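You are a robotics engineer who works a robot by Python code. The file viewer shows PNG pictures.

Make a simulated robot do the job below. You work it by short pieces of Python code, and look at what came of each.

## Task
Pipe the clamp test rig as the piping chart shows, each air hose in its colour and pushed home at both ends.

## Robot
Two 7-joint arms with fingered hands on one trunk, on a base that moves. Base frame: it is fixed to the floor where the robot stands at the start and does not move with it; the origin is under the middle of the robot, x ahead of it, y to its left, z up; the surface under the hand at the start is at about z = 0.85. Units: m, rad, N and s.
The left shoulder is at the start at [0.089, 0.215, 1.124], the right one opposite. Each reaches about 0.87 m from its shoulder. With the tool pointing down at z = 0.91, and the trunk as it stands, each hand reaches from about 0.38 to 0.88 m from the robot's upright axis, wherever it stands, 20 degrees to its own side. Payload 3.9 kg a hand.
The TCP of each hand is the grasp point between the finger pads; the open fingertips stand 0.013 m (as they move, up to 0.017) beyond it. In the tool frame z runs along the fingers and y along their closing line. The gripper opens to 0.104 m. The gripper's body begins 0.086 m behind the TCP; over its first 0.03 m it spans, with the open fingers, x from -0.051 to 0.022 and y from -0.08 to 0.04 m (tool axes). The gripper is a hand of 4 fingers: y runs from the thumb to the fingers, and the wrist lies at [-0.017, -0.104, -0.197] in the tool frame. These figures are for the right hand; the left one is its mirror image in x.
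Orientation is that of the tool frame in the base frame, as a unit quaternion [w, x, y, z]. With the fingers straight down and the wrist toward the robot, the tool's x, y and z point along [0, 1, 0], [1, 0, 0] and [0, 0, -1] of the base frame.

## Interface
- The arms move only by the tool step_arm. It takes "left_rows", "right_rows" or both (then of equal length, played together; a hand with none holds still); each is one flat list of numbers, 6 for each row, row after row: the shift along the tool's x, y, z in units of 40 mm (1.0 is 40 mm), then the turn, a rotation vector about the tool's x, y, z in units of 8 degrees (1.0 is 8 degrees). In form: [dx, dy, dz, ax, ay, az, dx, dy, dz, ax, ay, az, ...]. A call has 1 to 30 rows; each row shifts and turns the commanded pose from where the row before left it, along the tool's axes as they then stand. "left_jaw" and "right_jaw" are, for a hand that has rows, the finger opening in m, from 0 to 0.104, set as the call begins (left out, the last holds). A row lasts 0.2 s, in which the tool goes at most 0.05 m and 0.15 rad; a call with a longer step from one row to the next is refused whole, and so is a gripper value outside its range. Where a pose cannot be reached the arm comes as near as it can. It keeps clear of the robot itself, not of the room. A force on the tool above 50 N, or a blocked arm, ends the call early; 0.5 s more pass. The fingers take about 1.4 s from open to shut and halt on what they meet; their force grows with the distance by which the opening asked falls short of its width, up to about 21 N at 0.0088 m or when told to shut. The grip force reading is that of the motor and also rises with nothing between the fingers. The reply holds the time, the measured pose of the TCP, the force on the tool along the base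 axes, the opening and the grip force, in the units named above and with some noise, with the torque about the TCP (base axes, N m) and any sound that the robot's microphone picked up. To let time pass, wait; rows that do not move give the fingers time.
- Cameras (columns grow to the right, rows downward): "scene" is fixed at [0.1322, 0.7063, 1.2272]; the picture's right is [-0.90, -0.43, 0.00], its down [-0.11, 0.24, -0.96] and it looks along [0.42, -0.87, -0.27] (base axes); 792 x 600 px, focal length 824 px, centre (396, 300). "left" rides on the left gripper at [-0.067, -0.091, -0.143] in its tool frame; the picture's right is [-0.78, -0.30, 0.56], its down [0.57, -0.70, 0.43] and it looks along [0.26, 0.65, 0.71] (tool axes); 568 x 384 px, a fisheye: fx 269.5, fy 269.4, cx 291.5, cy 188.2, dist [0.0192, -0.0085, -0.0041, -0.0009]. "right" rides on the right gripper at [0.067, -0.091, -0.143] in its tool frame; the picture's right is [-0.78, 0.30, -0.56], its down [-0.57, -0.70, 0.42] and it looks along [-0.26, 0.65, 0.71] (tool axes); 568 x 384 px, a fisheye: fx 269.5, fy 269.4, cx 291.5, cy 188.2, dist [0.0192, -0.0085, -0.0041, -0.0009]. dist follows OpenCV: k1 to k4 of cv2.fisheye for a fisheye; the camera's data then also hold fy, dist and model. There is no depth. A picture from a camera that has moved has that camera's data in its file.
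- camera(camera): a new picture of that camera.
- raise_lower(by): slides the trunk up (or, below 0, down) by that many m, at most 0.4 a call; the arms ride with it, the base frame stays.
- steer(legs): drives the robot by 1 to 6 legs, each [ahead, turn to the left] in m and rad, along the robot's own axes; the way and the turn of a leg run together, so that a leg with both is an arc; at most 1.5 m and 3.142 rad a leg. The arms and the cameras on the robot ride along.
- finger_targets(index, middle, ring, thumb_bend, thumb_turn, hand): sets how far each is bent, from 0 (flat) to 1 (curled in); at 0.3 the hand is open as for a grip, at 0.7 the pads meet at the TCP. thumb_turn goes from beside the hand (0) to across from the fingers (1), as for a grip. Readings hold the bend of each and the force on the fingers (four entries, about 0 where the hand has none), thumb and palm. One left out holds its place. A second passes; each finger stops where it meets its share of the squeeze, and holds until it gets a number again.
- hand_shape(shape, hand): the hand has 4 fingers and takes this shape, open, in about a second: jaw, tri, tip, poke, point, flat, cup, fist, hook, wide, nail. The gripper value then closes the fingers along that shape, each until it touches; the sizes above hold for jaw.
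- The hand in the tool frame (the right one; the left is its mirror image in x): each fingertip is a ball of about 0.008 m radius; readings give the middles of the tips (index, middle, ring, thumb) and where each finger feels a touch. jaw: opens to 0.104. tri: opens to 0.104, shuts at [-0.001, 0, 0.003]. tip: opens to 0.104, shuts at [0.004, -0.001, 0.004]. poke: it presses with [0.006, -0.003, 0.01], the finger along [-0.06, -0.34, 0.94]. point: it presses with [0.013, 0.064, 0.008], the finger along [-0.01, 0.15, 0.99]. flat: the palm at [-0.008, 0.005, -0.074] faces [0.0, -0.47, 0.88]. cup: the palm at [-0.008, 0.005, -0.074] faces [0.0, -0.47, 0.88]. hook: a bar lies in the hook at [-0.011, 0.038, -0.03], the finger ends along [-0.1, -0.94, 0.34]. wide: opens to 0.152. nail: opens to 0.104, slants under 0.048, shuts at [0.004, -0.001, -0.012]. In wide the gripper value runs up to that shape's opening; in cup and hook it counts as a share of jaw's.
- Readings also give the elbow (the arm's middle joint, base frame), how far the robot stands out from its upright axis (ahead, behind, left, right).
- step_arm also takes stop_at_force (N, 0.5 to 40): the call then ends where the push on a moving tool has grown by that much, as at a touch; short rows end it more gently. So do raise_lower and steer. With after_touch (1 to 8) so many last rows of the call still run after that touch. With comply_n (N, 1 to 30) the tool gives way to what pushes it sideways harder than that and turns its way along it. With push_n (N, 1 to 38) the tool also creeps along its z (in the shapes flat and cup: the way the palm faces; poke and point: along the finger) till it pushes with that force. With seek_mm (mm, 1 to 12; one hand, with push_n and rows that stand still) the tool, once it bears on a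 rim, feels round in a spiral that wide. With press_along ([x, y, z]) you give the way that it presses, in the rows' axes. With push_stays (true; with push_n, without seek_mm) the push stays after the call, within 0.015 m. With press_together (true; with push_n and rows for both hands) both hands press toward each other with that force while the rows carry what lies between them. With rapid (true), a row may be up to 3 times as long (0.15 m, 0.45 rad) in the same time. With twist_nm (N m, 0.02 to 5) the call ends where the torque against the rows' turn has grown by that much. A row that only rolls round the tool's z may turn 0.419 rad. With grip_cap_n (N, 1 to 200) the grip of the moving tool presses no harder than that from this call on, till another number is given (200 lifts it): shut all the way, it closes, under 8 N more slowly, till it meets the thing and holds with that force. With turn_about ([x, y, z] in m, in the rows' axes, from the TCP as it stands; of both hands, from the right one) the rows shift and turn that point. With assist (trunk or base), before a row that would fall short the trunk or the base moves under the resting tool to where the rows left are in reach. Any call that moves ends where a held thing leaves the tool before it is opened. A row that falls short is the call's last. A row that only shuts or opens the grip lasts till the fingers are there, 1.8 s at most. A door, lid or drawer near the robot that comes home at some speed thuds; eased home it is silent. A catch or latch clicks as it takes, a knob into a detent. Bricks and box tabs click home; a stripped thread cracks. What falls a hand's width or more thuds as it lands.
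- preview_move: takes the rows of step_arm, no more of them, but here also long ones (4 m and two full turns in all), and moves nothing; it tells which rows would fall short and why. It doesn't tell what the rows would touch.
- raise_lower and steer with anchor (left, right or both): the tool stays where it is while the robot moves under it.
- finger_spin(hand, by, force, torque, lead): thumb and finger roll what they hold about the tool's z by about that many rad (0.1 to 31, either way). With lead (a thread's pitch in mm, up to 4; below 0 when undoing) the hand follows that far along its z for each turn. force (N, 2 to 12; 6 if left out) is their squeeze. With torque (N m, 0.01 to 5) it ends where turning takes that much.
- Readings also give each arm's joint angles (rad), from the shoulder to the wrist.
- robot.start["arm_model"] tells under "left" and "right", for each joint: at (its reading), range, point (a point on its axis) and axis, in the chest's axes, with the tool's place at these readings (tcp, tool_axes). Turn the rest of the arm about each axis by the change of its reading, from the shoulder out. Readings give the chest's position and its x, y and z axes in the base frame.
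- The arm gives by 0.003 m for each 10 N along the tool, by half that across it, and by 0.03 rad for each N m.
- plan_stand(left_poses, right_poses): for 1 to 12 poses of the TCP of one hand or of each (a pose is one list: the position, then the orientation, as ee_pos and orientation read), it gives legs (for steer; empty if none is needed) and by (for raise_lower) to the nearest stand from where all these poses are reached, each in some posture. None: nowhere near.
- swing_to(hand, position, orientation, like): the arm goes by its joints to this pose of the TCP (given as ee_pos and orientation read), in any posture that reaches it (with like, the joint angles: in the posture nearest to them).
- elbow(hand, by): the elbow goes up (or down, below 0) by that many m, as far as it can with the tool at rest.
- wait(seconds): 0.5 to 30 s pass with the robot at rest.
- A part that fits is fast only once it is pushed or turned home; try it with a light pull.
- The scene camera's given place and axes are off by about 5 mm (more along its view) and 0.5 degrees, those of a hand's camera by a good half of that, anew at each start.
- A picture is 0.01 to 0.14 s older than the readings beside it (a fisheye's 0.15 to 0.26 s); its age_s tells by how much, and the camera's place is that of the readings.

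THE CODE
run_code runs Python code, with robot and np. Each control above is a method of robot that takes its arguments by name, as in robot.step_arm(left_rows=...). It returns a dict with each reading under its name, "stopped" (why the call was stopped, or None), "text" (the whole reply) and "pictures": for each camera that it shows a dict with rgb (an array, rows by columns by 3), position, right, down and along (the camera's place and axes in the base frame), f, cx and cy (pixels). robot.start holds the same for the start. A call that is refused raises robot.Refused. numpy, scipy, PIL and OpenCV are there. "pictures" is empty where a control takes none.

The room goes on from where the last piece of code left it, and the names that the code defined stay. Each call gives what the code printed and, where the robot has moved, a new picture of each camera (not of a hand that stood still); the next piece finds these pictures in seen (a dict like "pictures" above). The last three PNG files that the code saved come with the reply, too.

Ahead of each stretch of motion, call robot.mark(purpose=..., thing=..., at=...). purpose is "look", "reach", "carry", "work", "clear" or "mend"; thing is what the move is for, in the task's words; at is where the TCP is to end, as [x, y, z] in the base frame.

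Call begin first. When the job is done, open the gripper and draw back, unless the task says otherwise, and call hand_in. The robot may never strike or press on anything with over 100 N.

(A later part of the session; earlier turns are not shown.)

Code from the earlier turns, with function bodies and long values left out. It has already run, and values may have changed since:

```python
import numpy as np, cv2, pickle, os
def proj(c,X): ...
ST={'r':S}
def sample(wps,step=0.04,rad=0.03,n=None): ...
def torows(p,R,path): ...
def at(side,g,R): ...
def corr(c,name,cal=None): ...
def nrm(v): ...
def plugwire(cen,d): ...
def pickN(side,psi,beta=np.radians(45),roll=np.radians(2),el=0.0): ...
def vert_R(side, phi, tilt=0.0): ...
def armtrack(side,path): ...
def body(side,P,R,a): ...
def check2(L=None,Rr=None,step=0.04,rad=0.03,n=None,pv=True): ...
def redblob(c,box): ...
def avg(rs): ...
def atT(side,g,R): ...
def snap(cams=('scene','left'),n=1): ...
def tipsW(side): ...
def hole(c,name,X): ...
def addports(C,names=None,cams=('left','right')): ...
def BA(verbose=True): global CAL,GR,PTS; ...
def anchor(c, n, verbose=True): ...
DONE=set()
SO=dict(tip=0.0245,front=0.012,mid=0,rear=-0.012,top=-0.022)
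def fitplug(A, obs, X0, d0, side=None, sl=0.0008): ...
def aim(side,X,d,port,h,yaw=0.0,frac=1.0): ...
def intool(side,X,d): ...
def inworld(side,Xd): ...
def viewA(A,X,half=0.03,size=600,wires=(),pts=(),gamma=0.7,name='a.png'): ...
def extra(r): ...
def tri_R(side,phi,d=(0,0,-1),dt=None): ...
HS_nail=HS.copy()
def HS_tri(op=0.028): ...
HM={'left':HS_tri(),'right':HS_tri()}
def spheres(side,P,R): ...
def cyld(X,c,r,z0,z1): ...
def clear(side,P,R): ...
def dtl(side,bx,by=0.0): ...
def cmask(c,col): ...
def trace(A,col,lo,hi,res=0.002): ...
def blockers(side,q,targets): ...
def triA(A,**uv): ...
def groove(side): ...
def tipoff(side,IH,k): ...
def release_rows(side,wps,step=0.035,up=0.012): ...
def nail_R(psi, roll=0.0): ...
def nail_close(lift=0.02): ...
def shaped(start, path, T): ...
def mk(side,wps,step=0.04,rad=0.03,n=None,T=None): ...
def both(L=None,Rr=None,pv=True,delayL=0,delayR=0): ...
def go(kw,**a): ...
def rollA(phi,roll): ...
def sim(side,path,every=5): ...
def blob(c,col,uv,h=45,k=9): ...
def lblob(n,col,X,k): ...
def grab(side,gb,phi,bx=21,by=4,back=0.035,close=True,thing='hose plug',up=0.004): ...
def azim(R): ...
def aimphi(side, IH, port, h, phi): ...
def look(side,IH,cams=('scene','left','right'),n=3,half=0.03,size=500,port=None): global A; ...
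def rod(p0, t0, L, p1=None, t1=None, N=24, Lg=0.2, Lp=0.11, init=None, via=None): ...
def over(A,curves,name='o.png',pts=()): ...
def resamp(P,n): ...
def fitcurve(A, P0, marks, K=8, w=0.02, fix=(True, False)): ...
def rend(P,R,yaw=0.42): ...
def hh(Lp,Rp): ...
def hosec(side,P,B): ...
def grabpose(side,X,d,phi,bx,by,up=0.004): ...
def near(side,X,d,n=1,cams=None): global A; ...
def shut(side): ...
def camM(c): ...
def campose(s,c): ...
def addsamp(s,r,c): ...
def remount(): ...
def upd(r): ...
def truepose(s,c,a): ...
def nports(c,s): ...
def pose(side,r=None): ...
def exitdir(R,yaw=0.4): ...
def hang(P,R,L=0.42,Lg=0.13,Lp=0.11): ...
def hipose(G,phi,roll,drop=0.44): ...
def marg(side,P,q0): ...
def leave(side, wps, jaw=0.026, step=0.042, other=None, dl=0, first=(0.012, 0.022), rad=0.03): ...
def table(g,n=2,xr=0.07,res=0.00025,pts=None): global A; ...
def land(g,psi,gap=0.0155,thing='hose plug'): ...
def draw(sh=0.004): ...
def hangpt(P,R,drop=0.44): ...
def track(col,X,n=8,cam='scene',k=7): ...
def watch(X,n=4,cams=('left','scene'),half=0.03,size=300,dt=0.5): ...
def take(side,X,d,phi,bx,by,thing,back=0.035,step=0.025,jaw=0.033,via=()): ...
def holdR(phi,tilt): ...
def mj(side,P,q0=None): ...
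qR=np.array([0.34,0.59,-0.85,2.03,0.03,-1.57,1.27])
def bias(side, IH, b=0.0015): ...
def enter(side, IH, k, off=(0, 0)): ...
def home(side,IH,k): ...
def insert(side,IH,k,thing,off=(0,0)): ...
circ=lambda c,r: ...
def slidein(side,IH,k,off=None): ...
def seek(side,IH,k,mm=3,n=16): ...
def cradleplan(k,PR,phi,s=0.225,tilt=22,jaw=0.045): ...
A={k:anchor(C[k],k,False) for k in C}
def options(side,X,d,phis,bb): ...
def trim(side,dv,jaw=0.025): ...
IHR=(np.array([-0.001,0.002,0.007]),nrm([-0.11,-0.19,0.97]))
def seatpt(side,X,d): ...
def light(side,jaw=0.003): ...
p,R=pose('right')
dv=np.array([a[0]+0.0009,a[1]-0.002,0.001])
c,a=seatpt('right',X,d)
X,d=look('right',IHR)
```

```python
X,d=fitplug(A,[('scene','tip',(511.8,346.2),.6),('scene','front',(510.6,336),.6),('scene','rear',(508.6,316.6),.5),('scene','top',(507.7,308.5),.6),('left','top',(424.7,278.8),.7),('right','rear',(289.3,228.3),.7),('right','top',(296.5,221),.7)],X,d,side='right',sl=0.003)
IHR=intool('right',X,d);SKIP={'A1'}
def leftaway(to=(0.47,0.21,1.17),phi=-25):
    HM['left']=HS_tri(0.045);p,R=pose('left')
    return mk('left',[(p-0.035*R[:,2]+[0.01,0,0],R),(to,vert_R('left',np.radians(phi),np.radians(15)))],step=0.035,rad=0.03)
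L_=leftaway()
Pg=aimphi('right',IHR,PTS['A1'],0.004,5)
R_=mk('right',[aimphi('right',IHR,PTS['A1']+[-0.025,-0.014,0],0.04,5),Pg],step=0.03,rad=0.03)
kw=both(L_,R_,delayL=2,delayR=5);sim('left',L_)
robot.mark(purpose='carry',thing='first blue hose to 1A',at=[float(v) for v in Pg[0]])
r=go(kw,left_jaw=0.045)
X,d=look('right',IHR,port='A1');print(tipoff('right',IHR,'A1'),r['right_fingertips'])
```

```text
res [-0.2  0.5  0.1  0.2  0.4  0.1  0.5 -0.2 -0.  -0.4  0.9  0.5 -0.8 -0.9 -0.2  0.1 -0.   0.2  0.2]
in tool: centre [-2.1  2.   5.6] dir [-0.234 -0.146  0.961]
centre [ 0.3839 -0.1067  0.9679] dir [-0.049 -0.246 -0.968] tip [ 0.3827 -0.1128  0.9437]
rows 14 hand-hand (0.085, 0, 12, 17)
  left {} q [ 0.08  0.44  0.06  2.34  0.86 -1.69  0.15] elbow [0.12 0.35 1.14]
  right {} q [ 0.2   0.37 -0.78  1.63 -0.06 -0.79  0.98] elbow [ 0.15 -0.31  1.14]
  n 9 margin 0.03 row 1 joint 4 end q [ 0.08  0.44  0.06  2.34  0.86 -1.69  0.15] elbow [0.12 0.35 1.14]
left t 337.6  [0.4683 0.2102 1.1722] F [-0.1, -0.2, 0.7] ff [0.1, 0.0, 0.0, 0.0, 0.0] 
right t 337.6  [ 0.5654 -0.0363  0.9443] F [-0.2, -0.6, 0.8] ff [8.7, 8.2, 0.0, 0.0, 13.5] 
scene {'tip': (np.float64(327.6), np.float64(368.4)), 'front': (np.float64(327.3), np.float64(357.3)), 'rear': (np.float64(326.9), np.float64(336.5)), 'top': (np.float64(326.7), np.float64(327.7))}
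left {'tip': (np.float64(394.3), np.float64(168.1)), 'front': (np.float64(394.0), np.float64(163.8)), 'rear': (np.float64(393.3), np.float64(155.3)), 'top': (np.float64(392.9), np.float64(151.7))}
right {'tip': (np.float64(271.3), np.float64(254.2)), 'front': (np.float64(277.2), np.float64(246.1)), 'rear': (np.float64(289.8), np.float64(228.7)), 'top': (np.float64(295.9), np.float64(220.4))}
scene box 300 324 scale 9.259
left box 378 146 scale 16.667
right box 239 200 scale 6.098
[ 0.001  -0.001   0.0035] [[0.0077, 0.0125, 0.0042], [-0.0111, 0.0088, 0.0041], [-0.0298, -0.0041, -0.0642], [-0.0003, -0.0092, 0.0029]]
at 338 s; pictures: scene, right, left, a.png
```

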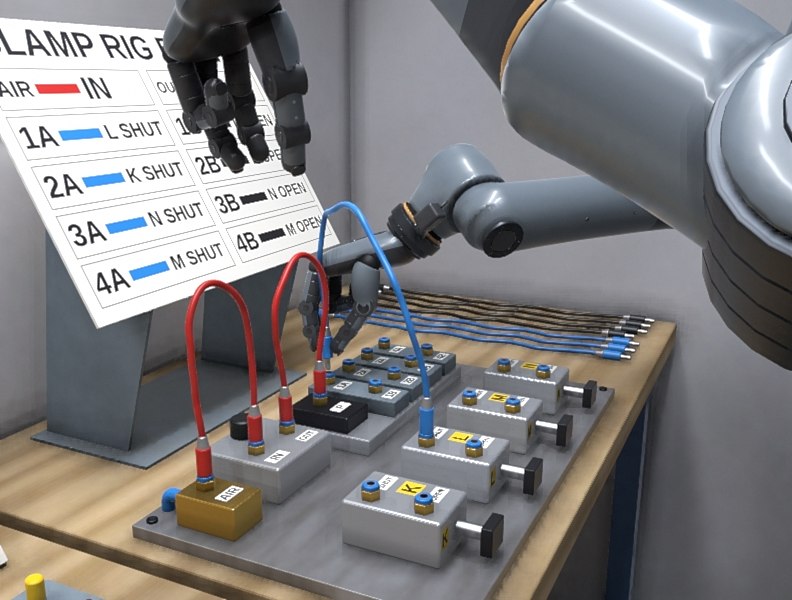

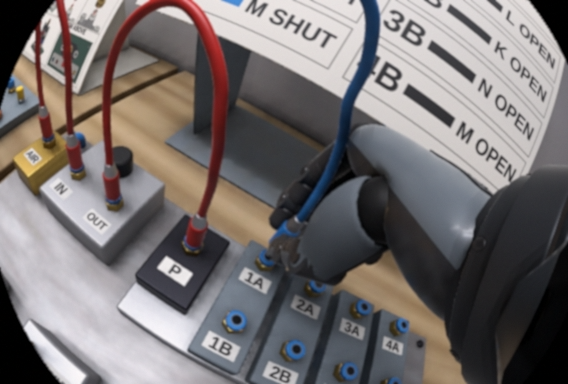

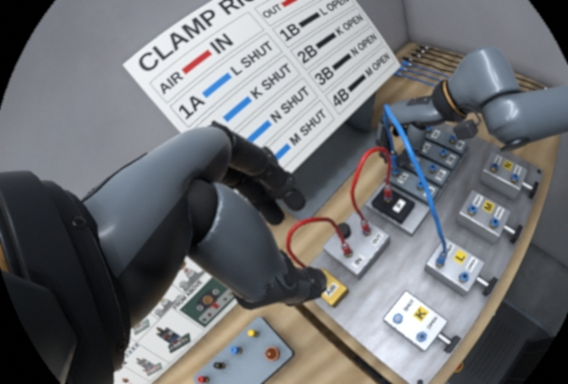

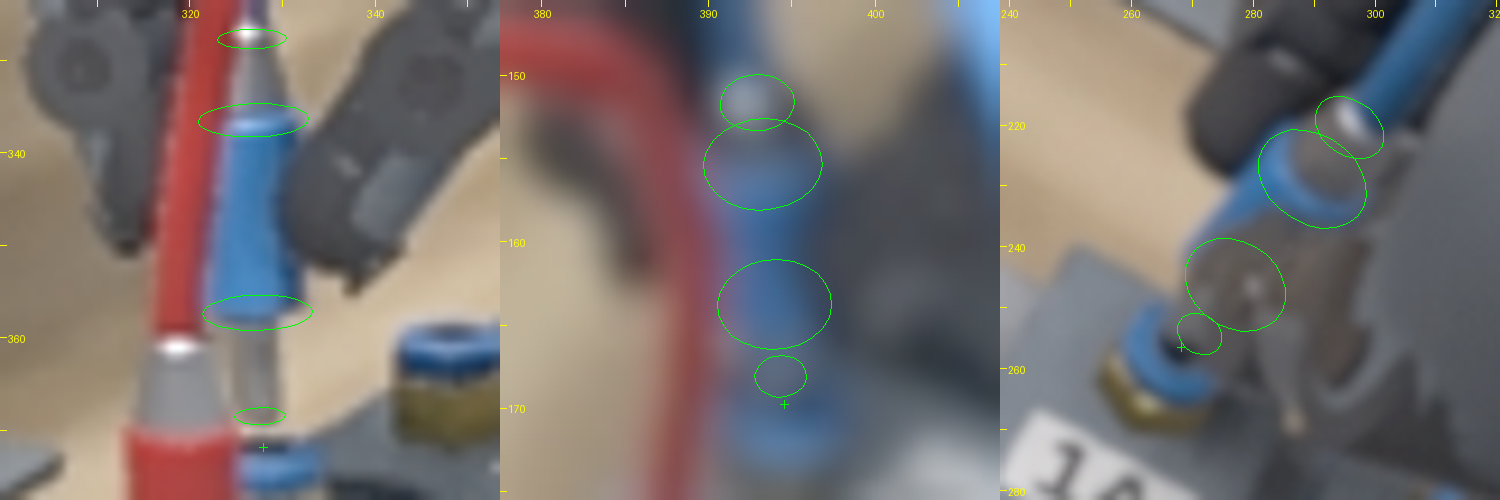

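```python
def plugin(side,IH,k,thing,off=(0,0),n=25):
    # off: the real tip's place from the hole, as seen
    robot.mark(purpose='work',thing=thing,at=[float(v) for v in pose(side)[0]-[0,0,0.017]])
    if np.linalg.norm(off)>0.0006:
        p,R=pose(side);e=tipoff(side,IH,k);upd(robot.step_arm(**{side+'_rows':torows(p,R,[(p-np.r_[off,max(0,e[2]-0.002)],R)])}))
    h,e=seek(side,IH,k,3,n);print(ST['r'][side+'_finger forces'])
    if h: DONE.add(k);print('seat',[np.round(v,4) for v in intool(side,PTS[k]+[0,0,0.012],np.array([0,0,-1.]))])
    return h
h=plugin('right',IHR,'A1','first blue hose into 1A',(0.0005,0.0007))
X,d=look('right',IHR,cams=('scene','right'),port='A1')
```

```text
seek t 347.3 stopped in row 1 (right hand): it sank and bears again, or is held from two sides; the commanded pose is now the measured one [  1.4  -2.7 -14.7] [-5.1, 0.1, 4.7] snap [ -2.7  -0.3 -17.4]
['the right tool went since the first touch: [-0.0025, 0.0005, -0.0109]']
[15.3, 16.0, 0.1, 0.0, 24.3, 0.1]
seat [array([-0.0002,  0.0034,  0.0044]), array([-0.1854, -0.2268,  0.9561])]
scene {'tip': (np.float64(328.3), np.float64(383.3)), 'front': (np.float64(328.8), np.float64(372.7)), 'rear': (np.float64(329.6), np.float64(352.7)), 'top': (np.float64(330.0), np.float64(344.3))}
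right {'tip': (np.float64(271.3), np.float64(254.3)), 'front': (np.float64(277.2), np.float64(246.2)), 'rear': (np.float64(289.9), np.float64(228.7)), 'top': (np.float64(295.9), np.float64(220.4))}
scene box 302 339 scale 9.259
right box 239 200 scale 6.098
at 347 s; pictures: scene, right, a.png
```

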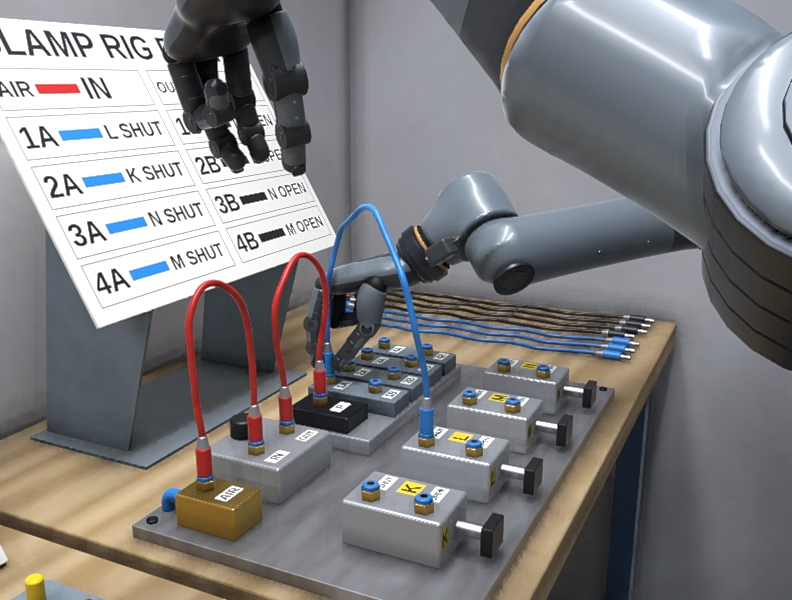

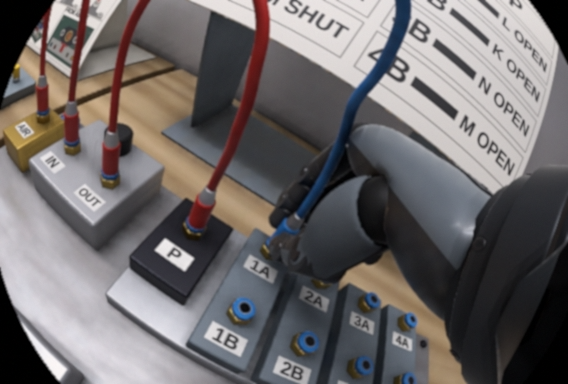

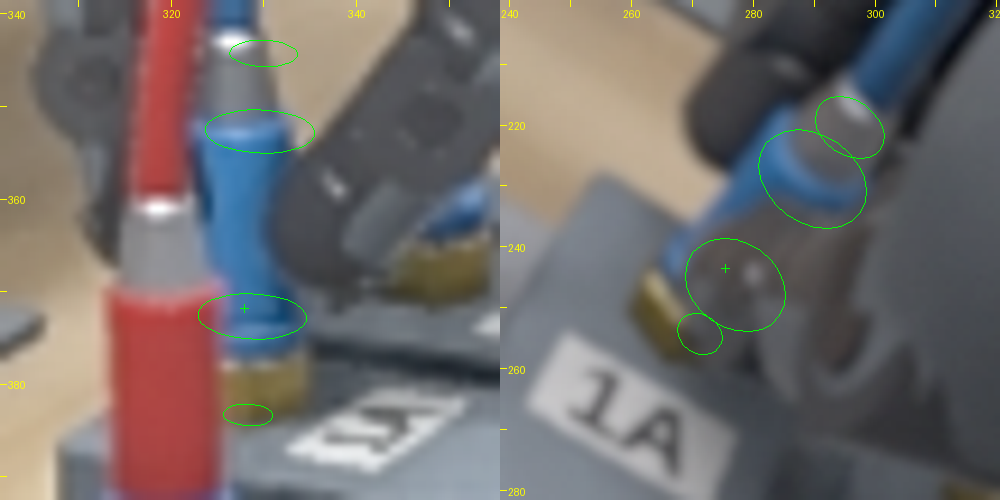

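```python
qL=np.array([0.45,0.98,-1.19,2.09,0.32,-0.61,1.16]);qH=np.array([1.02,0.73,-0.36,2.11,1.22,-1.48,0.36]);qP=np.array([-0.241,0.267,-0.368,1.798,-0.377,-1.862,2.11])
ch0=np.array(ST['r']['chest position']);print(ch0)
IH0={'left':(np.array([0.001,0.003,0.006]),nrm([0.14,-0.19,0.97])),'right':(np.array([-0.001,0.003,0.006]),nrm([-0.16,-0.19,0.97]))}
T=[('left','KS',aimphi('left',IH0['left'],PTS['KS'],-0.014,-20),qL),('left','KO',aimphi('left',IH0['left'],PTS['KO'],-0.014,-40),qL),('left','NS',aimphi('left',IH0['left'],PTS['NS'],-0.014,-20),qL),
 ('left','crK',(np.array([0.40,0.12,1.12]),vert_R('left',np.radians(-10),np.radians(22))),qL),('left','crKO',(np.array([0.36,0.12,1.12]),vert_R('left',np.radians(-10),np.radians(22))),qL),('left','crN',(np.array([0.40,-0.21,1.12]),vert_R('left',np.radians(0),np.radians(22))),qL),
 ('right','hi',hipose((0.35,0.05,0.99),60,20),qH),('right','hi2',hipose((0.40,0.16,0.99),60,15),qH),('right','hi3',hipose((0.42,0.05,1.14),55,30),qH),('right','lift',(np.array([0.68,-0.42,1.29]),rollA(35,10)),qH),
 ('right','pick',at('right',(0.326,-0.39,0.86),nail_R(np.pi)),qP),('right','pick8',at('right',(0.326,-0.58,0.86),nail_R(np.pi)),qP),('right','A2',aimphi('right',IH0['right'],PTS['A2'],-0.014,10),qR),('right','regr',grabpose('right',np.array([0.36,0,0.97]),nrm([0,-0.3,-0.95]),5,17,8)[:2],qR),('right','hold',at('right',(0.43,-0.06,1.12),holdR(-10,12)),qR)]
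for s,n,P,q_ in T:
    o=[]
    for dx in (0,-0.06,-0.10):
        ch=ch0+[dx,0,0];o.append(mj(s,P,q_))
    print(s,n,o)
ch=ch0
```

```text
[-0.0013 -0.0004  1.4011]
left KS [(0.5, 4), (0.6, 4), (0.68, 4)]
left KO [(0.46, 4), (0.55, 4), (0.62, 4)]
left NS [(0.67, 2), (0.64, 2), (0.62, 2)]
left crK [(-1.0, 3), (0.08, 4), (0.2, 4)]
left crKO [(-1.0, 3), (0.03, 4), (0.08, 4)]
left crN [(0.44, 6), (0.51, 2), (0.52, 2)]
right hi [(0.14, 4), (0.34, 4), (0.48, 4)]
right hi2 [(0.53, 4), (0.68, 6), (0.73, 6)]
right hi3 [(0.51, 4), (0.62, 6), (0.66, 6)]
right lift [(0.63, 6), (0.66, 6), (-1.0, 4)]
right pick [(0.35, 6), (0.33, 6), (0.34, 6)]
right pick8 [(0.62, 6), (0.61, 6), (0.63, 6)]
right A2 [(0.89, 4), (0.95, 2), (0.89, 2)]
right regr [(0.4, 4), (0.5, 4), (0.58, 4)]
right hold [(0.12, 4), (0.28, 4), (0.4, 4)]
at 347 s; pictures: none, as the robot has not moved
```

```python
g=np.array([0.3245,-0.393,0.857]);Rn=nail_R(np.radians(180));SKIP={'A1'}
hov=at('right',g+[0.12,0.0185,0.075],Rn);p,R=pose('right')
kw=leave('right',[(p+[-0.005,-0.06,0.055],R),((0.49,-0.27,0.99),vert_R('right',np.radians(-55))),hov])
robot.mark(purpose='reach',thing='second blue hose, near plug',at=[float(v) for v in hov[0]-[0.12,0,0]])
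r=go(kw,right_jaw=0.026)
r=upd(robot.steer(legs=[[-0.12,0.0]]));print(r['stopped'],r['robot x, y, heading'],r['chest position'],r['chest axes'],r['right_ee_pos'],r['left_ee_pos'])
r=upd(robot.hand_shape(shape='nail',hand='right'));HM['right']=HS_nail
ch=np.array(r['chest position'])
c=robot.camera(camera='left')['pictures']['left'];a=anchor(c,'left',True)
table(g,pts=[g]);print(r['right_joint angles'],r['right_elbow'])
```

```text
rows 22 hand-hand (0.212, 0, 0, 22)
  right {} q [ 0.04  0.14 -0.13  1.54 -0.45 -1.81  1.93] elbow [ 0.11 -0.26  1.12]
right t 352.2  [ 0.4413 -0.3748  0.9194] F [0.1, 0.8, 0.6] ff [0.0, 0.0, 0.0, 0.0, 0.0] 
None [-0.1206, 0.0007, -0.005] [-0.1244, -0.0011, 1.4013] [[1.0, -0.0015, 0.0017], [0.0015, 1.0, 0.0], [-0.0017, 0.0, 1.0]] [0.3181, -0.3761, 0.9209] [0.346, 0.2097, 1.1722]
left anchor ['LO', 'KS', 'KO'] [-0.1  0.2  0.2  0.8  1.1 -1.1] res 0.3
[0.038, 0.143, -0.129, 1.539, -0.456, -1.813, 1.929] [-0.013, -0.2578, 1.1168]
at 355 s; pictures: scene, right, left, a.png
```

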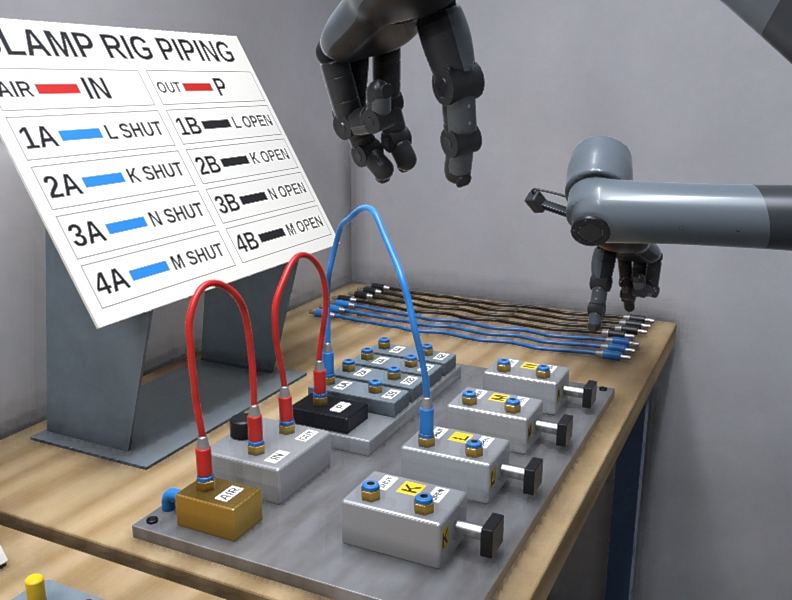

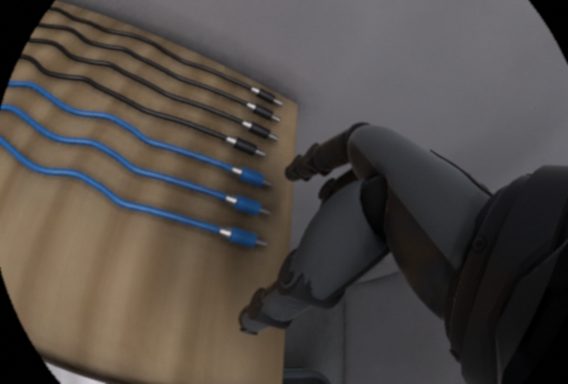

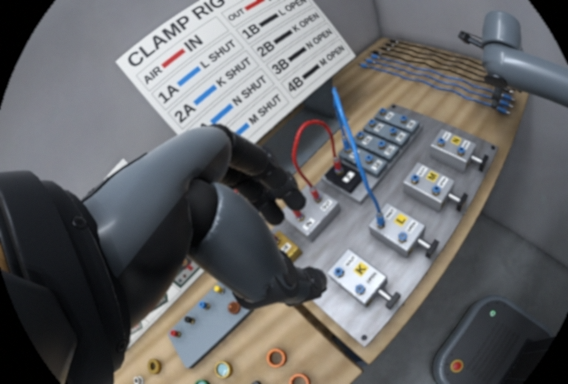

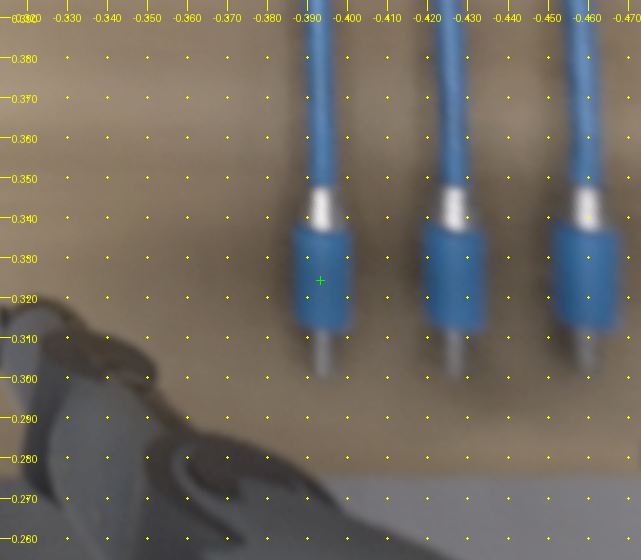

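```python
g=np.array([0.325,-0.3938,0.857])
land(g,np.radians(180),gap=0.0148,thing='second blue hose, near plug')
C=snap(('right','scene'),1);A={k:anchor(C[k],k,False) for k in C};viewA(A,g,0.05,450,name='b.png')
draw(0.006)
table(g,pts=tipsW('right')[[0,3]],xr=0.05)
```

```text
land None [[ 0.3211 -0.4082  0.8614]
 [ 0.3316 -0.3413  0.863 ]] [0.3, 0.2, 1.3] [2.0, 0.1, 0.0, 0.0, 0.1, 0.1]
right box 214 137 scale 3.169
scene box 577 319 scale 6.429
draw stopped in row 7 ( 0.0185 [[ 0.3243 -0.3886  0.8579]
 [ 0.3253 -0.3541  0.8583]] [0.7, 0.2, 3.7]
at 359 s; pictures: scene, right, b.png, a.png
```

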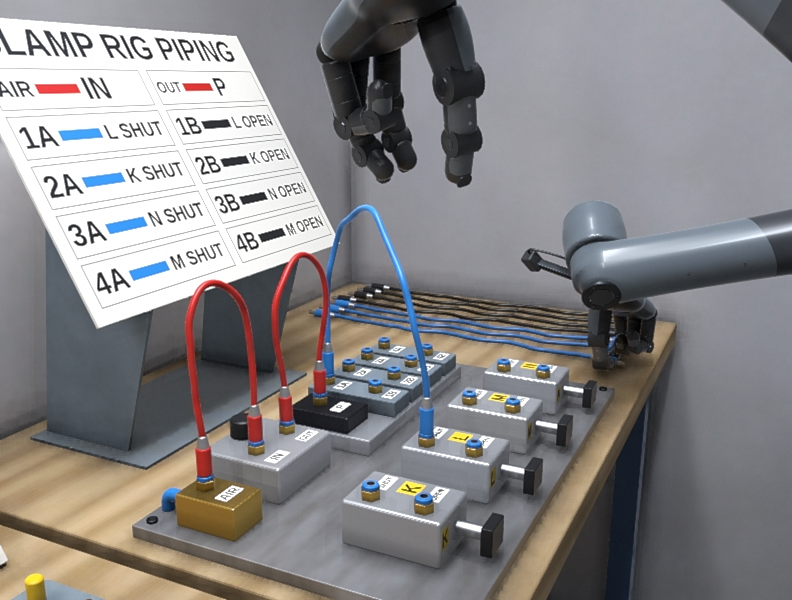

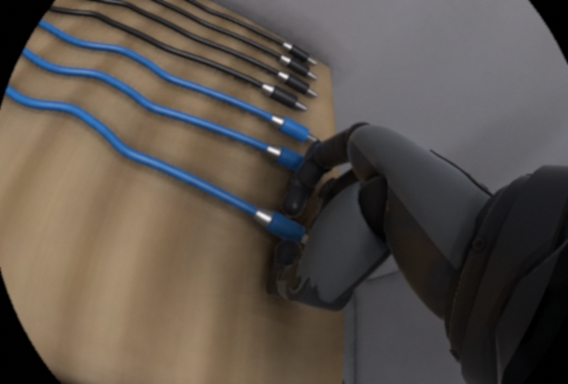

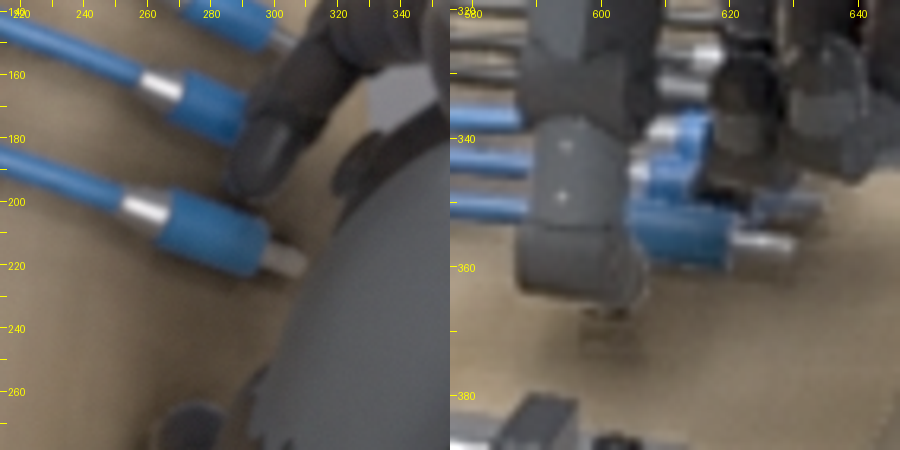

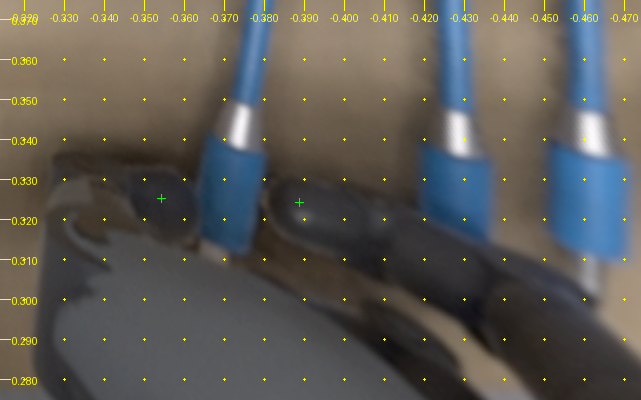

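```python
r=nail_close()
assert r['right_finger forces'][0]>2.5
G=np.array([0.375,0.15,0.99]);PH=hipose(G,52,15)
R1=mk('right',[((0.39,-0.365,0.98),rollA(-80,0)),((0.52,-0.385,1.12),rollA(-20,0)),((0.62,-0.41,1.28),rollA(35,10))],step=0.047,rad=0.06)
st=R1[-1]
W=[((0.60,-0.39,1.42),rollA(50,15)),hipose((0.345,0.0,0.99),52,15),PH]
R2=shaped(st,sample([st]+[(np.array(a,float),b_) for a,b_ in W],0.042,0.06),6)
sim('right',R1);sim('right',R1+R2);print(len(R2));print(np.round([hangpt(*a) for a in R2[::2]],3))
```

```text
shut [1.3, 0.1, 0.0, 0.0, 1.4, 0.0] [-0.1, 0.0, 1.0] [[ 0.3244 -0.3813  0.8568]
 [ 0.3251 -0.3548  0.8583]]
lift None [3.4, 0.0, 0.0, 0.0, 3.3, 0.1] 0.0086 [0.0082, 0.0098, -0.0117] [0.0006, -0.014, -0.0137]
  n 20 margin 0.27 row 2 joint 6 end q [ 1.04  0.84 -0.12  0.89  1.25 -1.37 -0.67] elbow [ 0.2  -0.39  1.36]
  n 43 margin 0.27 row 2 joint 6 end q [ 1.25  0.38 -0.56  1.73  0.98 -1.41  0.36] elbow [ 0.25 -0.25  1.35]
23
[[ 0.542 -0.351  0.858]
 [ 0.536 -0.351  0.879]
 [ 0.522 -0.343  0.921]
 [ 0.497 -0.313  0.964]
 [ 0.466 -0.257  0.988]
 [ 0.431 -0.184  0.991]
 [ 0.397 -0.11   0.991]
 [ 0.372 -0.034  0.99 ]
 [ 0.363  0.043  0.99 ]
 [ 0.367  0.105  0.99 ]
 [ 0.373  0.14   0.99 ]
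 [ 0.375  0.15   0.99 ]]
at 362 s; pictures: scene, right
```

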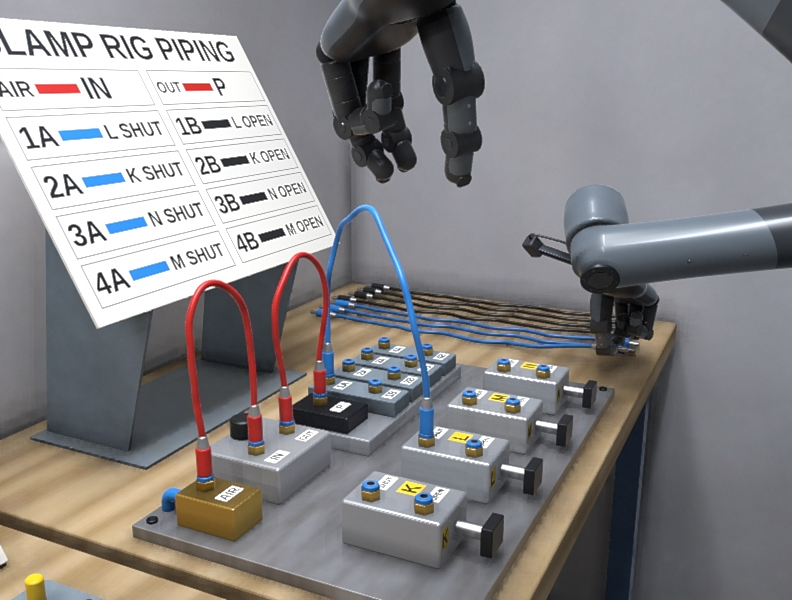

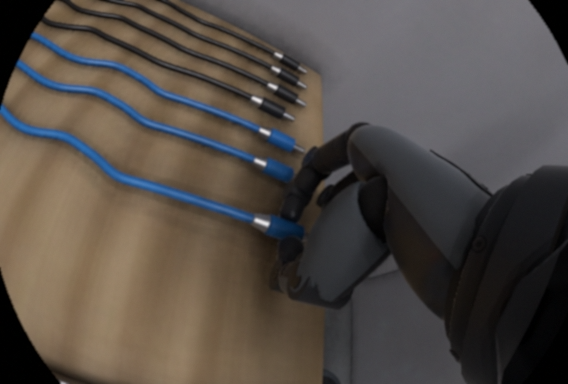

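```python
robot.mark(purpose='carry',thing='second blue hose',at=[float(v) for v in PH[0]])
HM['left']=HS_tri(0.033);SKIP=set()
Pg,Rg,ring=grabpose('left',G+[0.008,0.008,0],np.array([0,0,-1.]),-25,19,5)
L_=mk('left',[(Pg+0.075*nrm(ring*[1,1,0])+[0,0,0.01],Rg)],step=0.025)
r=go(both(L_,R1,delayL=8),right_jaw=0.0,left_jaw=0.033,grip_cap_n=8)
assert r['right_finger forces'][0]>3
R_=mk('right',[((0.60,-0.39,1.42),rollA(50,15)),hipose((0.325,0.0,0.99),52,15),PH],step=0.04,rad=0.06,T=6)
r=go(both(None,R_))
upd(robot.wait(seconds=3))
track('blue',G+[0.008,0.008,0],4)
C=snap(('scene','left'),2);A={k:anchor(C[k],k,False) for k in C};viewA(A,G+[0.008,0.008,0],0.04,600)
```

```text
rows 20 hand-hand (0.398, 3, 1, 20)
  left {} q [ 0.03  0.59 -0.14  1.86  1.01 -1.08 -0.11] elbow [-0.01  0.38  1.16]
  right {} q [ 1.04  0.84 -0.12  0.89  1.25 -1.37 -0.67] elbow [ 0.2  -0.39  1.36]
left t 366.5  [0.4135 0.2286 1.0067] F [-0.7, 0.2, 0.4] ff [0.1, 0.0, 0.1, 0.0, 0.0] 
right t 366.5  [ 0.6203 -0.4108  1.2804] F [0.3, 0.1, 0.1] ff [6.4, 0.0, 0.0, 0.0, 6.5] 
rows 24 hand-hand (0.304, 23, 20, 0)
  right {} q [ 1.24  0.37 -0.55  1.73  0.96 -1.42  0.35] elbow [ 0.25 -0.24  1.35]
right t 372.8  [0.4667 0.1156 1.4203] F [-0.5, -1.0, -0.2] ff [7.2, 0.0, 0.0, 0.0, 7.5] 
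[(416.6, 383.9), (416.5, 384.1), (416.4, 384.4), (416.4, 384.4)]
scene box 355 338 scale 6.0
left box 341 153 scale 5.769
at 376 s; pictures: scene, right, left, a.png
```

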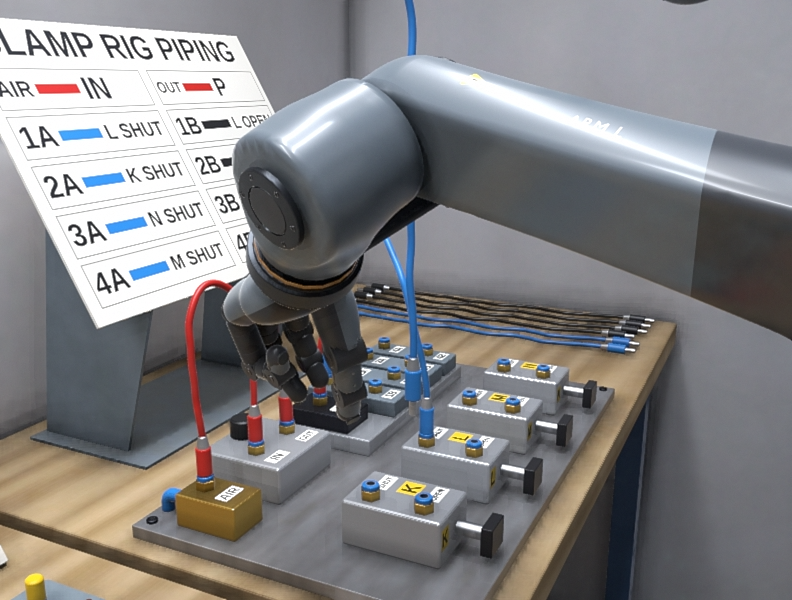

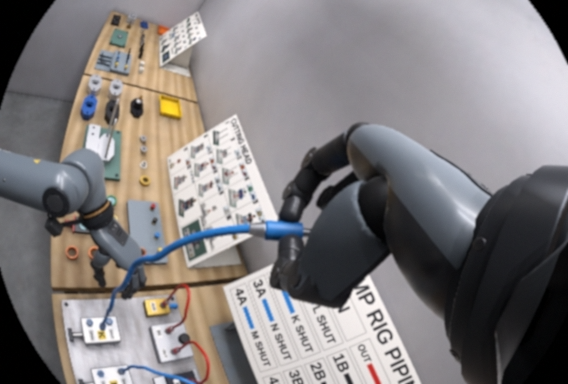

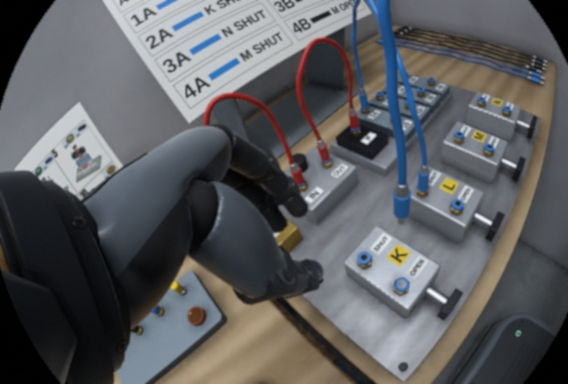

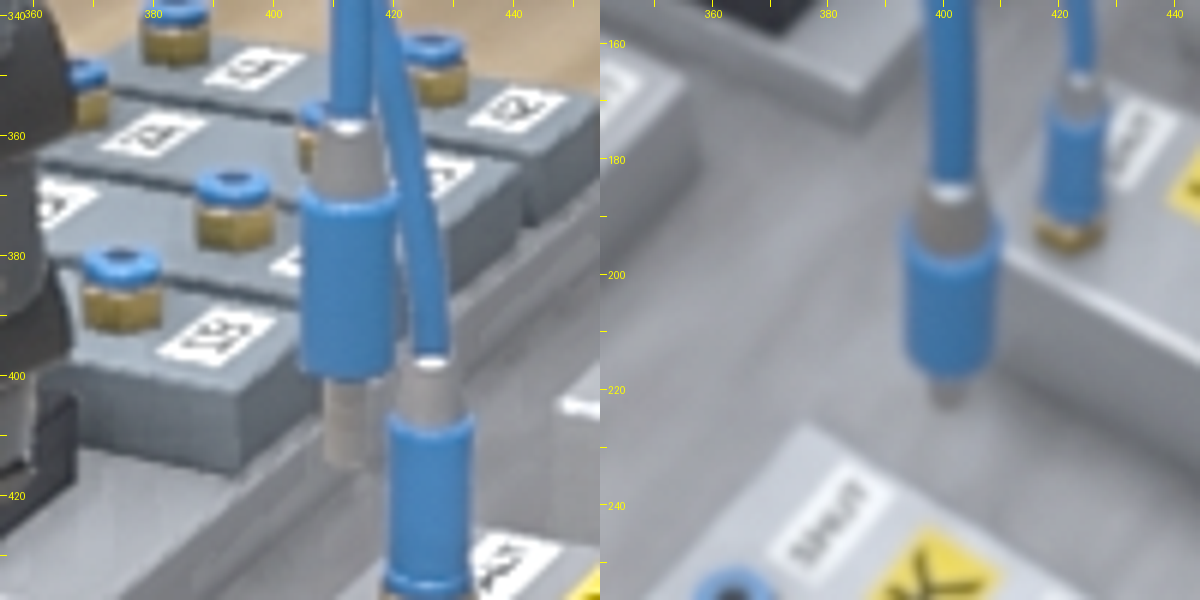

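```python
X,d=fitplug(A,[('scene','tip',(412.3,413.6),.5),('scene','front',(412.3,398.3),.5),('scene','rear',(412.5,370),.5),('scene','top',(412.5,358.3),.5),('left','rear',(401.5,194),.7),('left','front',(401,212),.8),('left','top',(401.5,185),.8)],G,[0,0,-1])
TG0={'left':np.array([0.0005,0.0025,0.0035]),'right':np.array([-0.0009,0.0025,0.0035])}
def owncam(side,c):
    # the hand's own camera, fixed to the tool pose in use
    p,R=pose(side);p0,R0=campose(side,c);a=dict(corr(c,side));Q=R@R0.T
    a['position']=p+Q@(np.array(a['position'])-p0)
    for k in ('right','down','along'): a[k]=Q@np.array(a[k])
    return a
def near(side,X,d,n=2,cams=None,half=0.03):
    global A
    C=snap(cams or ('scene',side),n);A={k:(owncam(k,C[k]) if k==side else anchor(C[k],k,False)) for k in C}
    for k in A: print(k,{f:tuple(float(v) for v in np.round(proj(A[k],X+d*SO[f])[0],1)) for f in ('tip','front','rear','top')})
    viewA(A,X,half,600,plugwire(X,d),tipsW(side)[[0,1,3]]);seatpt(side,X,d)
def take(side,X,d,phi,bx,by,thing,back=0.035,step=0.025,jaw=0.028,via=(),cams=None):
    P,Rg,ring=grabpose(side,X,d,phi,bx,by,up=0.003);HM[side]=HS_tri(jaw)
    if d[2]<-0.97: ring=nrm(ring*[1,1,0])
    m=mk(side,list(via)+[(P+back*ring+[0,0,0.003],Rg),(P,Rg)],step=step,rad=0.015)
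    robot.mark(purpose='reach',thing=thing,at=[float(v) for v in P])
    go(both(*((m,None) if side=='left' else (None,m))),**{side+'_jaw':jaw});print('off',np.round((pose(side)[0]-P)*1000,1))
    near(side,X,d,cams=cams)
take('left',X,d,-25,19,5,'second blue hose, hanging plug')
```

```text
res [ 0.  -0.3  0.4  0.3  0.7  0.5  0.9 -0.1 -1.1 -0.5 -0.5  0.  -1.  -0.2  0.1  0.1]
centre [0.3782 0.1559 0.9934] dir [ 0.023 -0.048 -0.999] tip [0.3787 0.1547 0.9684]
rows 6 hand-hand (0.299, 5, 20, 0)
  left {} q [-0.08  0.5  -0.25  2.01  0.85 -1.   -0.01] elbow [-0.05  0.36  1.15]
left t 377.5  [0.3757 0.157  0.9988] F [-0.2, 0.0, 0.1] ff [0.0, 0.1, 0.0, 0.0, 0.0] 
off [1.2 0.1 0.3]
scene {'tip': (412.3, 413.4), 'front': (412.5, 398.4), 'rear': (412.8, 370.2), 'top': (413.0, 358.3)}
left {'tip': (307.1, 257.7), 'front': (302.4, 249.9), 'rear': (292.3, 233.0), 'top': (287.5, 224.8)}
scene box 374 346 scale 7.895
left box 255 199 scale 7.143
centre [0.9 1.2 6.7] at tips [-0.   1.4  4. ] dir [ 0.32 -0.09  0.94]
at 378 s; pictures: scene, left, a.png
```

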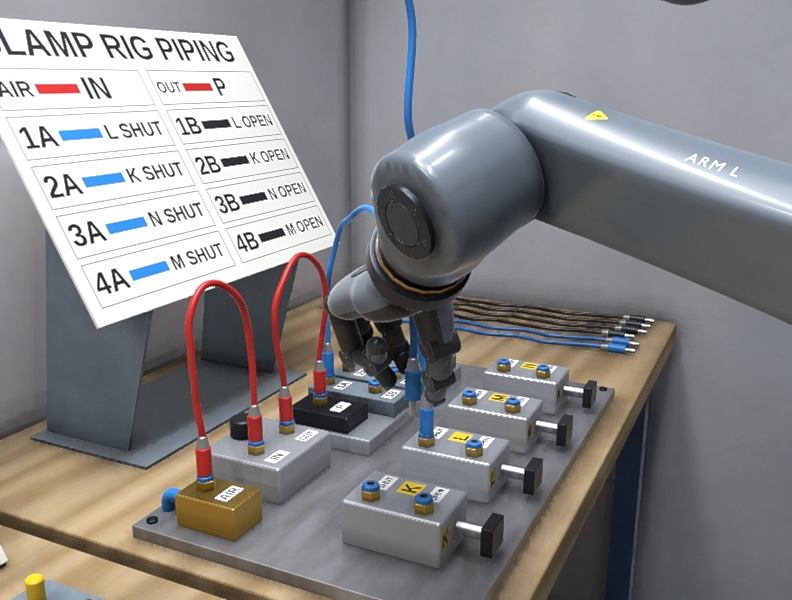

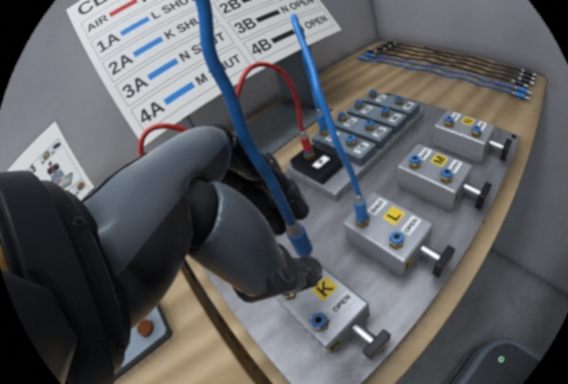

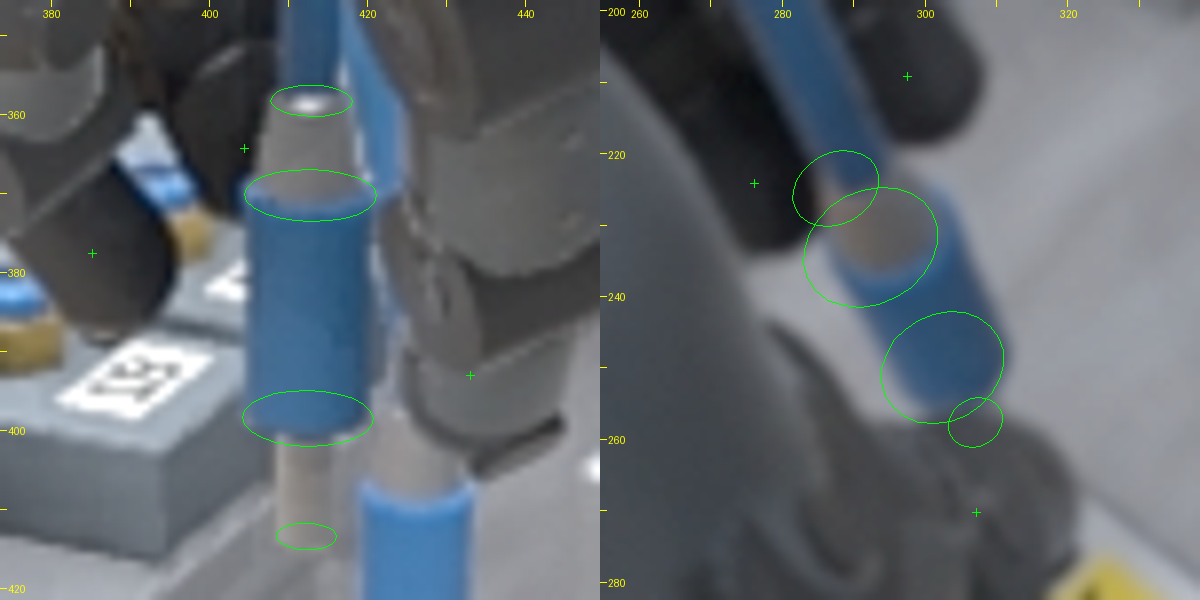

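```python
X,d=fitplug(A,[('scene','tip',(412.3,413.6),.5),('scene','front',(412.3,398.3),.5),('scene','rear',(412.5,370),.5),('scene','top',(412.6,358.3),.5),('left','rear',(294.8,231.5),.6),('left','front',(304,248.8),.7)],X,d)
c,a=seatpt('left',X,d)
def close2(side):
    r=light(side,0.003);ff=r[side+'_finger forces']
    if min(ff[0],ff[1])>1: return shut(side)
    return False
ok=close2('left');print(ok)
X,d=look('left',IH0['left'],cams=('scene','left'))
```

```text
res [ 0.1  0.1  0.4  0.6  0.5  0.6  0.6  0.  -1.3 -0.9 -0.4 -0.7 -0.  -0. ]
centre [0.3791 0.154  0.9925] dir [ 0.014 -0.036 -0.999] tip [0.3794 0.1531 0.9675]
centre [0.  2.7 8.2] at tips [-1.4  3.1  4. ] dir [ 0.33 -0.1   0.94]
light t 379.2 0.0067 [2.2, 3.3, 0.1, 0.0, 4.8, 0.0] [[-0.007, 0.0071, 0.004], [0.0109, 0.0098, 0.004], [0.0299, -0.0074, -0.0583], [0.0001, -0.0128, 0.0024]]
t 379.9 grip [5.8, 8.1, 0.1, 0.1, 12.4, 0.1] [[-0.007, 0.0067, 0.0042], [0.0113, 0.0086, 0.0032], [0.0307, -0.0051, -0.0628], [0.0001, -0.0119, 0.0021]]
True
scene {'tip': (np.float64(417.8), np.float64(410.9)), 'front': (np.float64(414.6), np.float64(396.5)), 'rear': (np.float64(408.7), np.float64(369.3)), 'top': (np.float64(406.1), np.float64(357.8))}
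left {'tip': (np.float64(311.9), np.float64(255.7)), 'front': (np.float64(304.0), np.float64(247.7)), 'rear': (np.float64(287.4), np.float64(230.6)), 'top': (np.float64(279.6), np.float64(222.5))}
scene box 374 350 scale 6.579
left box 257 201 scale 5.952
at 380 s; pictures: scene, left, a.png
```

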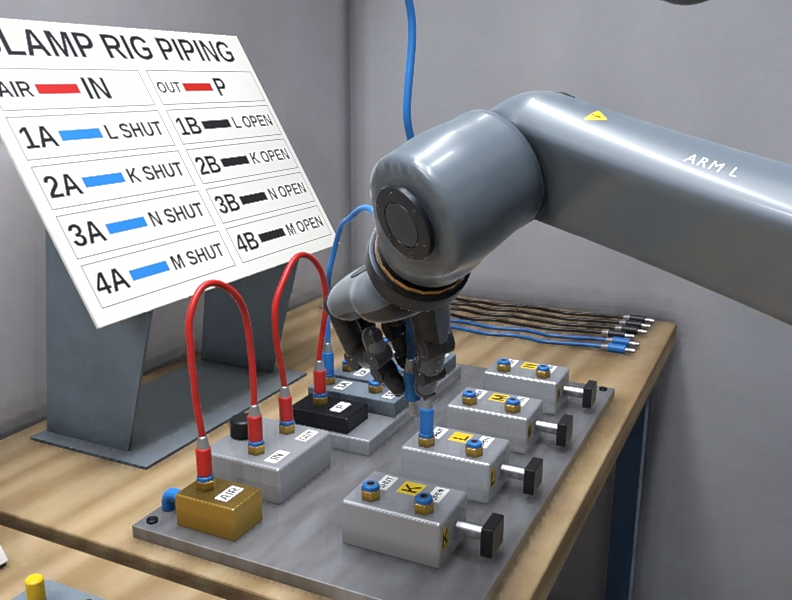

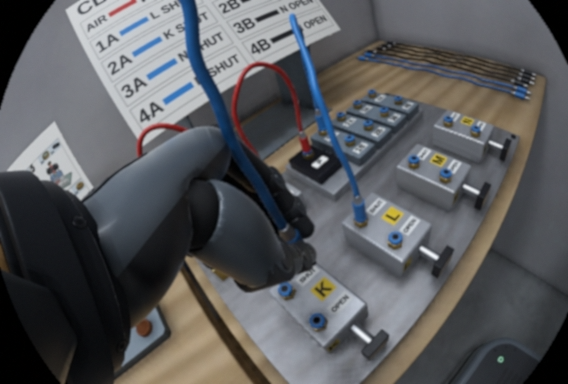

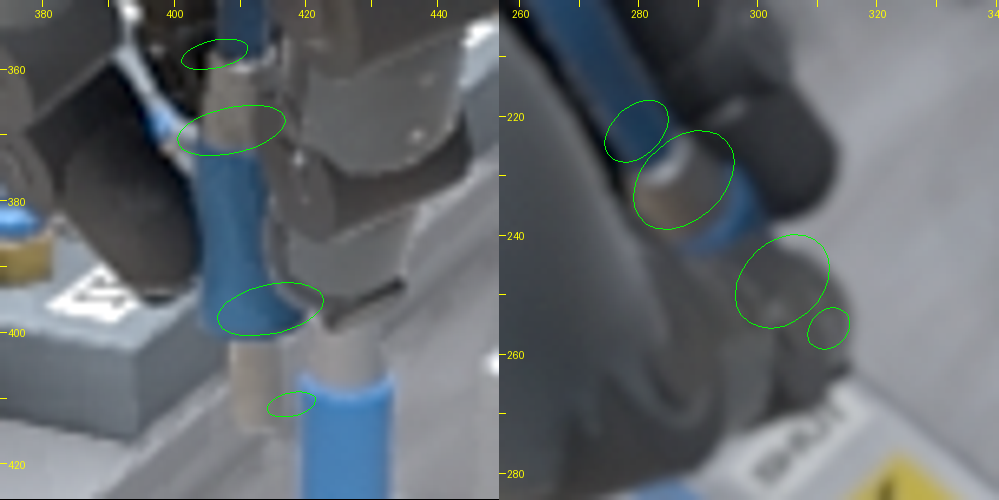

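```python
A['left']=owncam('left',robot.camera(camera='left')['pictures']['left'])
X,d=fitplug(A,[('scene','tip',(412,414.5),.5),('scene','front',(411.8,399.3),.5),('scene','rear',(411.3,371),.6),('scene','top',(411,359.3),.6),('left','rear',(290,235),.7),('left','top',(283.5,226.5),.7)],X,d,side='left',sl=0.002)
IHL=intool('left',X,d);SKIP={'KS'}
Pg=aimphi('left',IHL,PTS['KS'],0.004,-20)
R_=mk('right',[at('right',(0.44,-0.02,1.29),rollA(20,8)),at('right',(0.405,-0.07,1.13),holdR(-18,12))],step=0.036,rad=0.06)
L_=mk('left',[aimphi('left',IHL,PTS['KS']+[-0.005,-0.005,0],0.025,-21),Pg],rad=0.02,n=len(R_)-4)
kw=both(L_,R_,delayL=4);sim('right',R_)
robot.mark(purpose='carry',thing='second blue hose to K SHUT',at=[float(v) for v in Pg[0]])
r=go(kw)
def look(side,IH,cams=('scene','left','right'),n=3,half=0.03,size=560,port=None):
    global A
    C=snap(cams,n);A={k:anchor(C[k],k,False) for k in C};X,d=inworld(side,IH)
    for k in A: print(k,{f:tuple(float(v) for v in np.round(proj(A[k],X+d*SO[f])[0],1)) for f in ('tip','front','rear','top')},'port',np.round(proj(A[k],PTS[port])[0],1) if port else '')
    viewA(A,X+d*0.008,half,size,plugwire(X,d),[PTS[port]] if port else ())
    if port: print('tip off',np.round(tipoff(side,IH,port)*1000,1),ST['r'][side+'_fingertips'])
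    return X,d
X,d=look('left',IHL,port='KS')
```

```text
res [ 0.1 -0.2  0.1  0.3  0.2  0.4  0.4 -0.  -1.2 -0.5  0.4  0.1 -0.6  0.4 -0.   0.2 -0.3]
in tool: centre [2.9 0.9 6.1] dir [ 0.298 -0.098  0.95 ]
centre [0.3784 0.1572 0.9929] dir [ 0.002 -0.062 -0.998] tip [0.3785 0.1557 0.968 ]
rows 14 hand-hand (0.24, 13, 22, 22)
  left {} q [-0.04  0.45 -0.27  1.84  0.73 -0.92 -0.01] elbow [-0.03  0.34  1.14]
  right {} q [ 0.42  0.58 -0.79  2.14  0.13 -1.6   1.41] elbow [ 0.09 -0.35  1.18]
  n 14 margin 0.34 row 9 joint 4 end q [ 0.42  0.58 -0.79  2.14  0.13 -1.6   1.41] elbow [ 0.09 -0.35  1.18]
left t 383.2  [0.4007 0.1797 0.9487] F [-0.1, 0.5, -0.3] ff [5.6, 10.8, 0.0, 0.1, 12.4] 
right t 383.2  [ 0.4061 -0.0719  1.1154] F [-0.3, 0.9, -0.9] ff [7.5, 0.0, 0.0, 0.0, 7.1] 
scene {'tip': (370.1, 478.1), 'front': (369.9, 463.1), 'rear': (369.5, 435.1), 'top': (369.4, 423.2)} port [370.2 482.7]
left {'tip': (305.5, 259.2), 'front': (300.3, 251.4), 'rear': (289.2, 234.7), 'top': (283.8, 226.6)} port [307.4 261. ]
right {'tip': (52.1, 250.6), 'front': (48.6, 247.0), 'rear': (41.7, 239.7), 'top': (38.7, 236.3)} port [ 53.6 251.7]
scene box 332 421 scale 7.568
left box 257 207 scale 6.829
right box 27 225 scale 14.0
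tip off [-0.2  0.5  4.3] [[-0.0068, 0.0043, 0.0026], [0.0104, 0.0085, 0.0041], [0.0302, -0.0037, -0.0635], [0.0002, -0.0115, 0.002]]
at 383 s; pictures: scene, right, left, a.png
```

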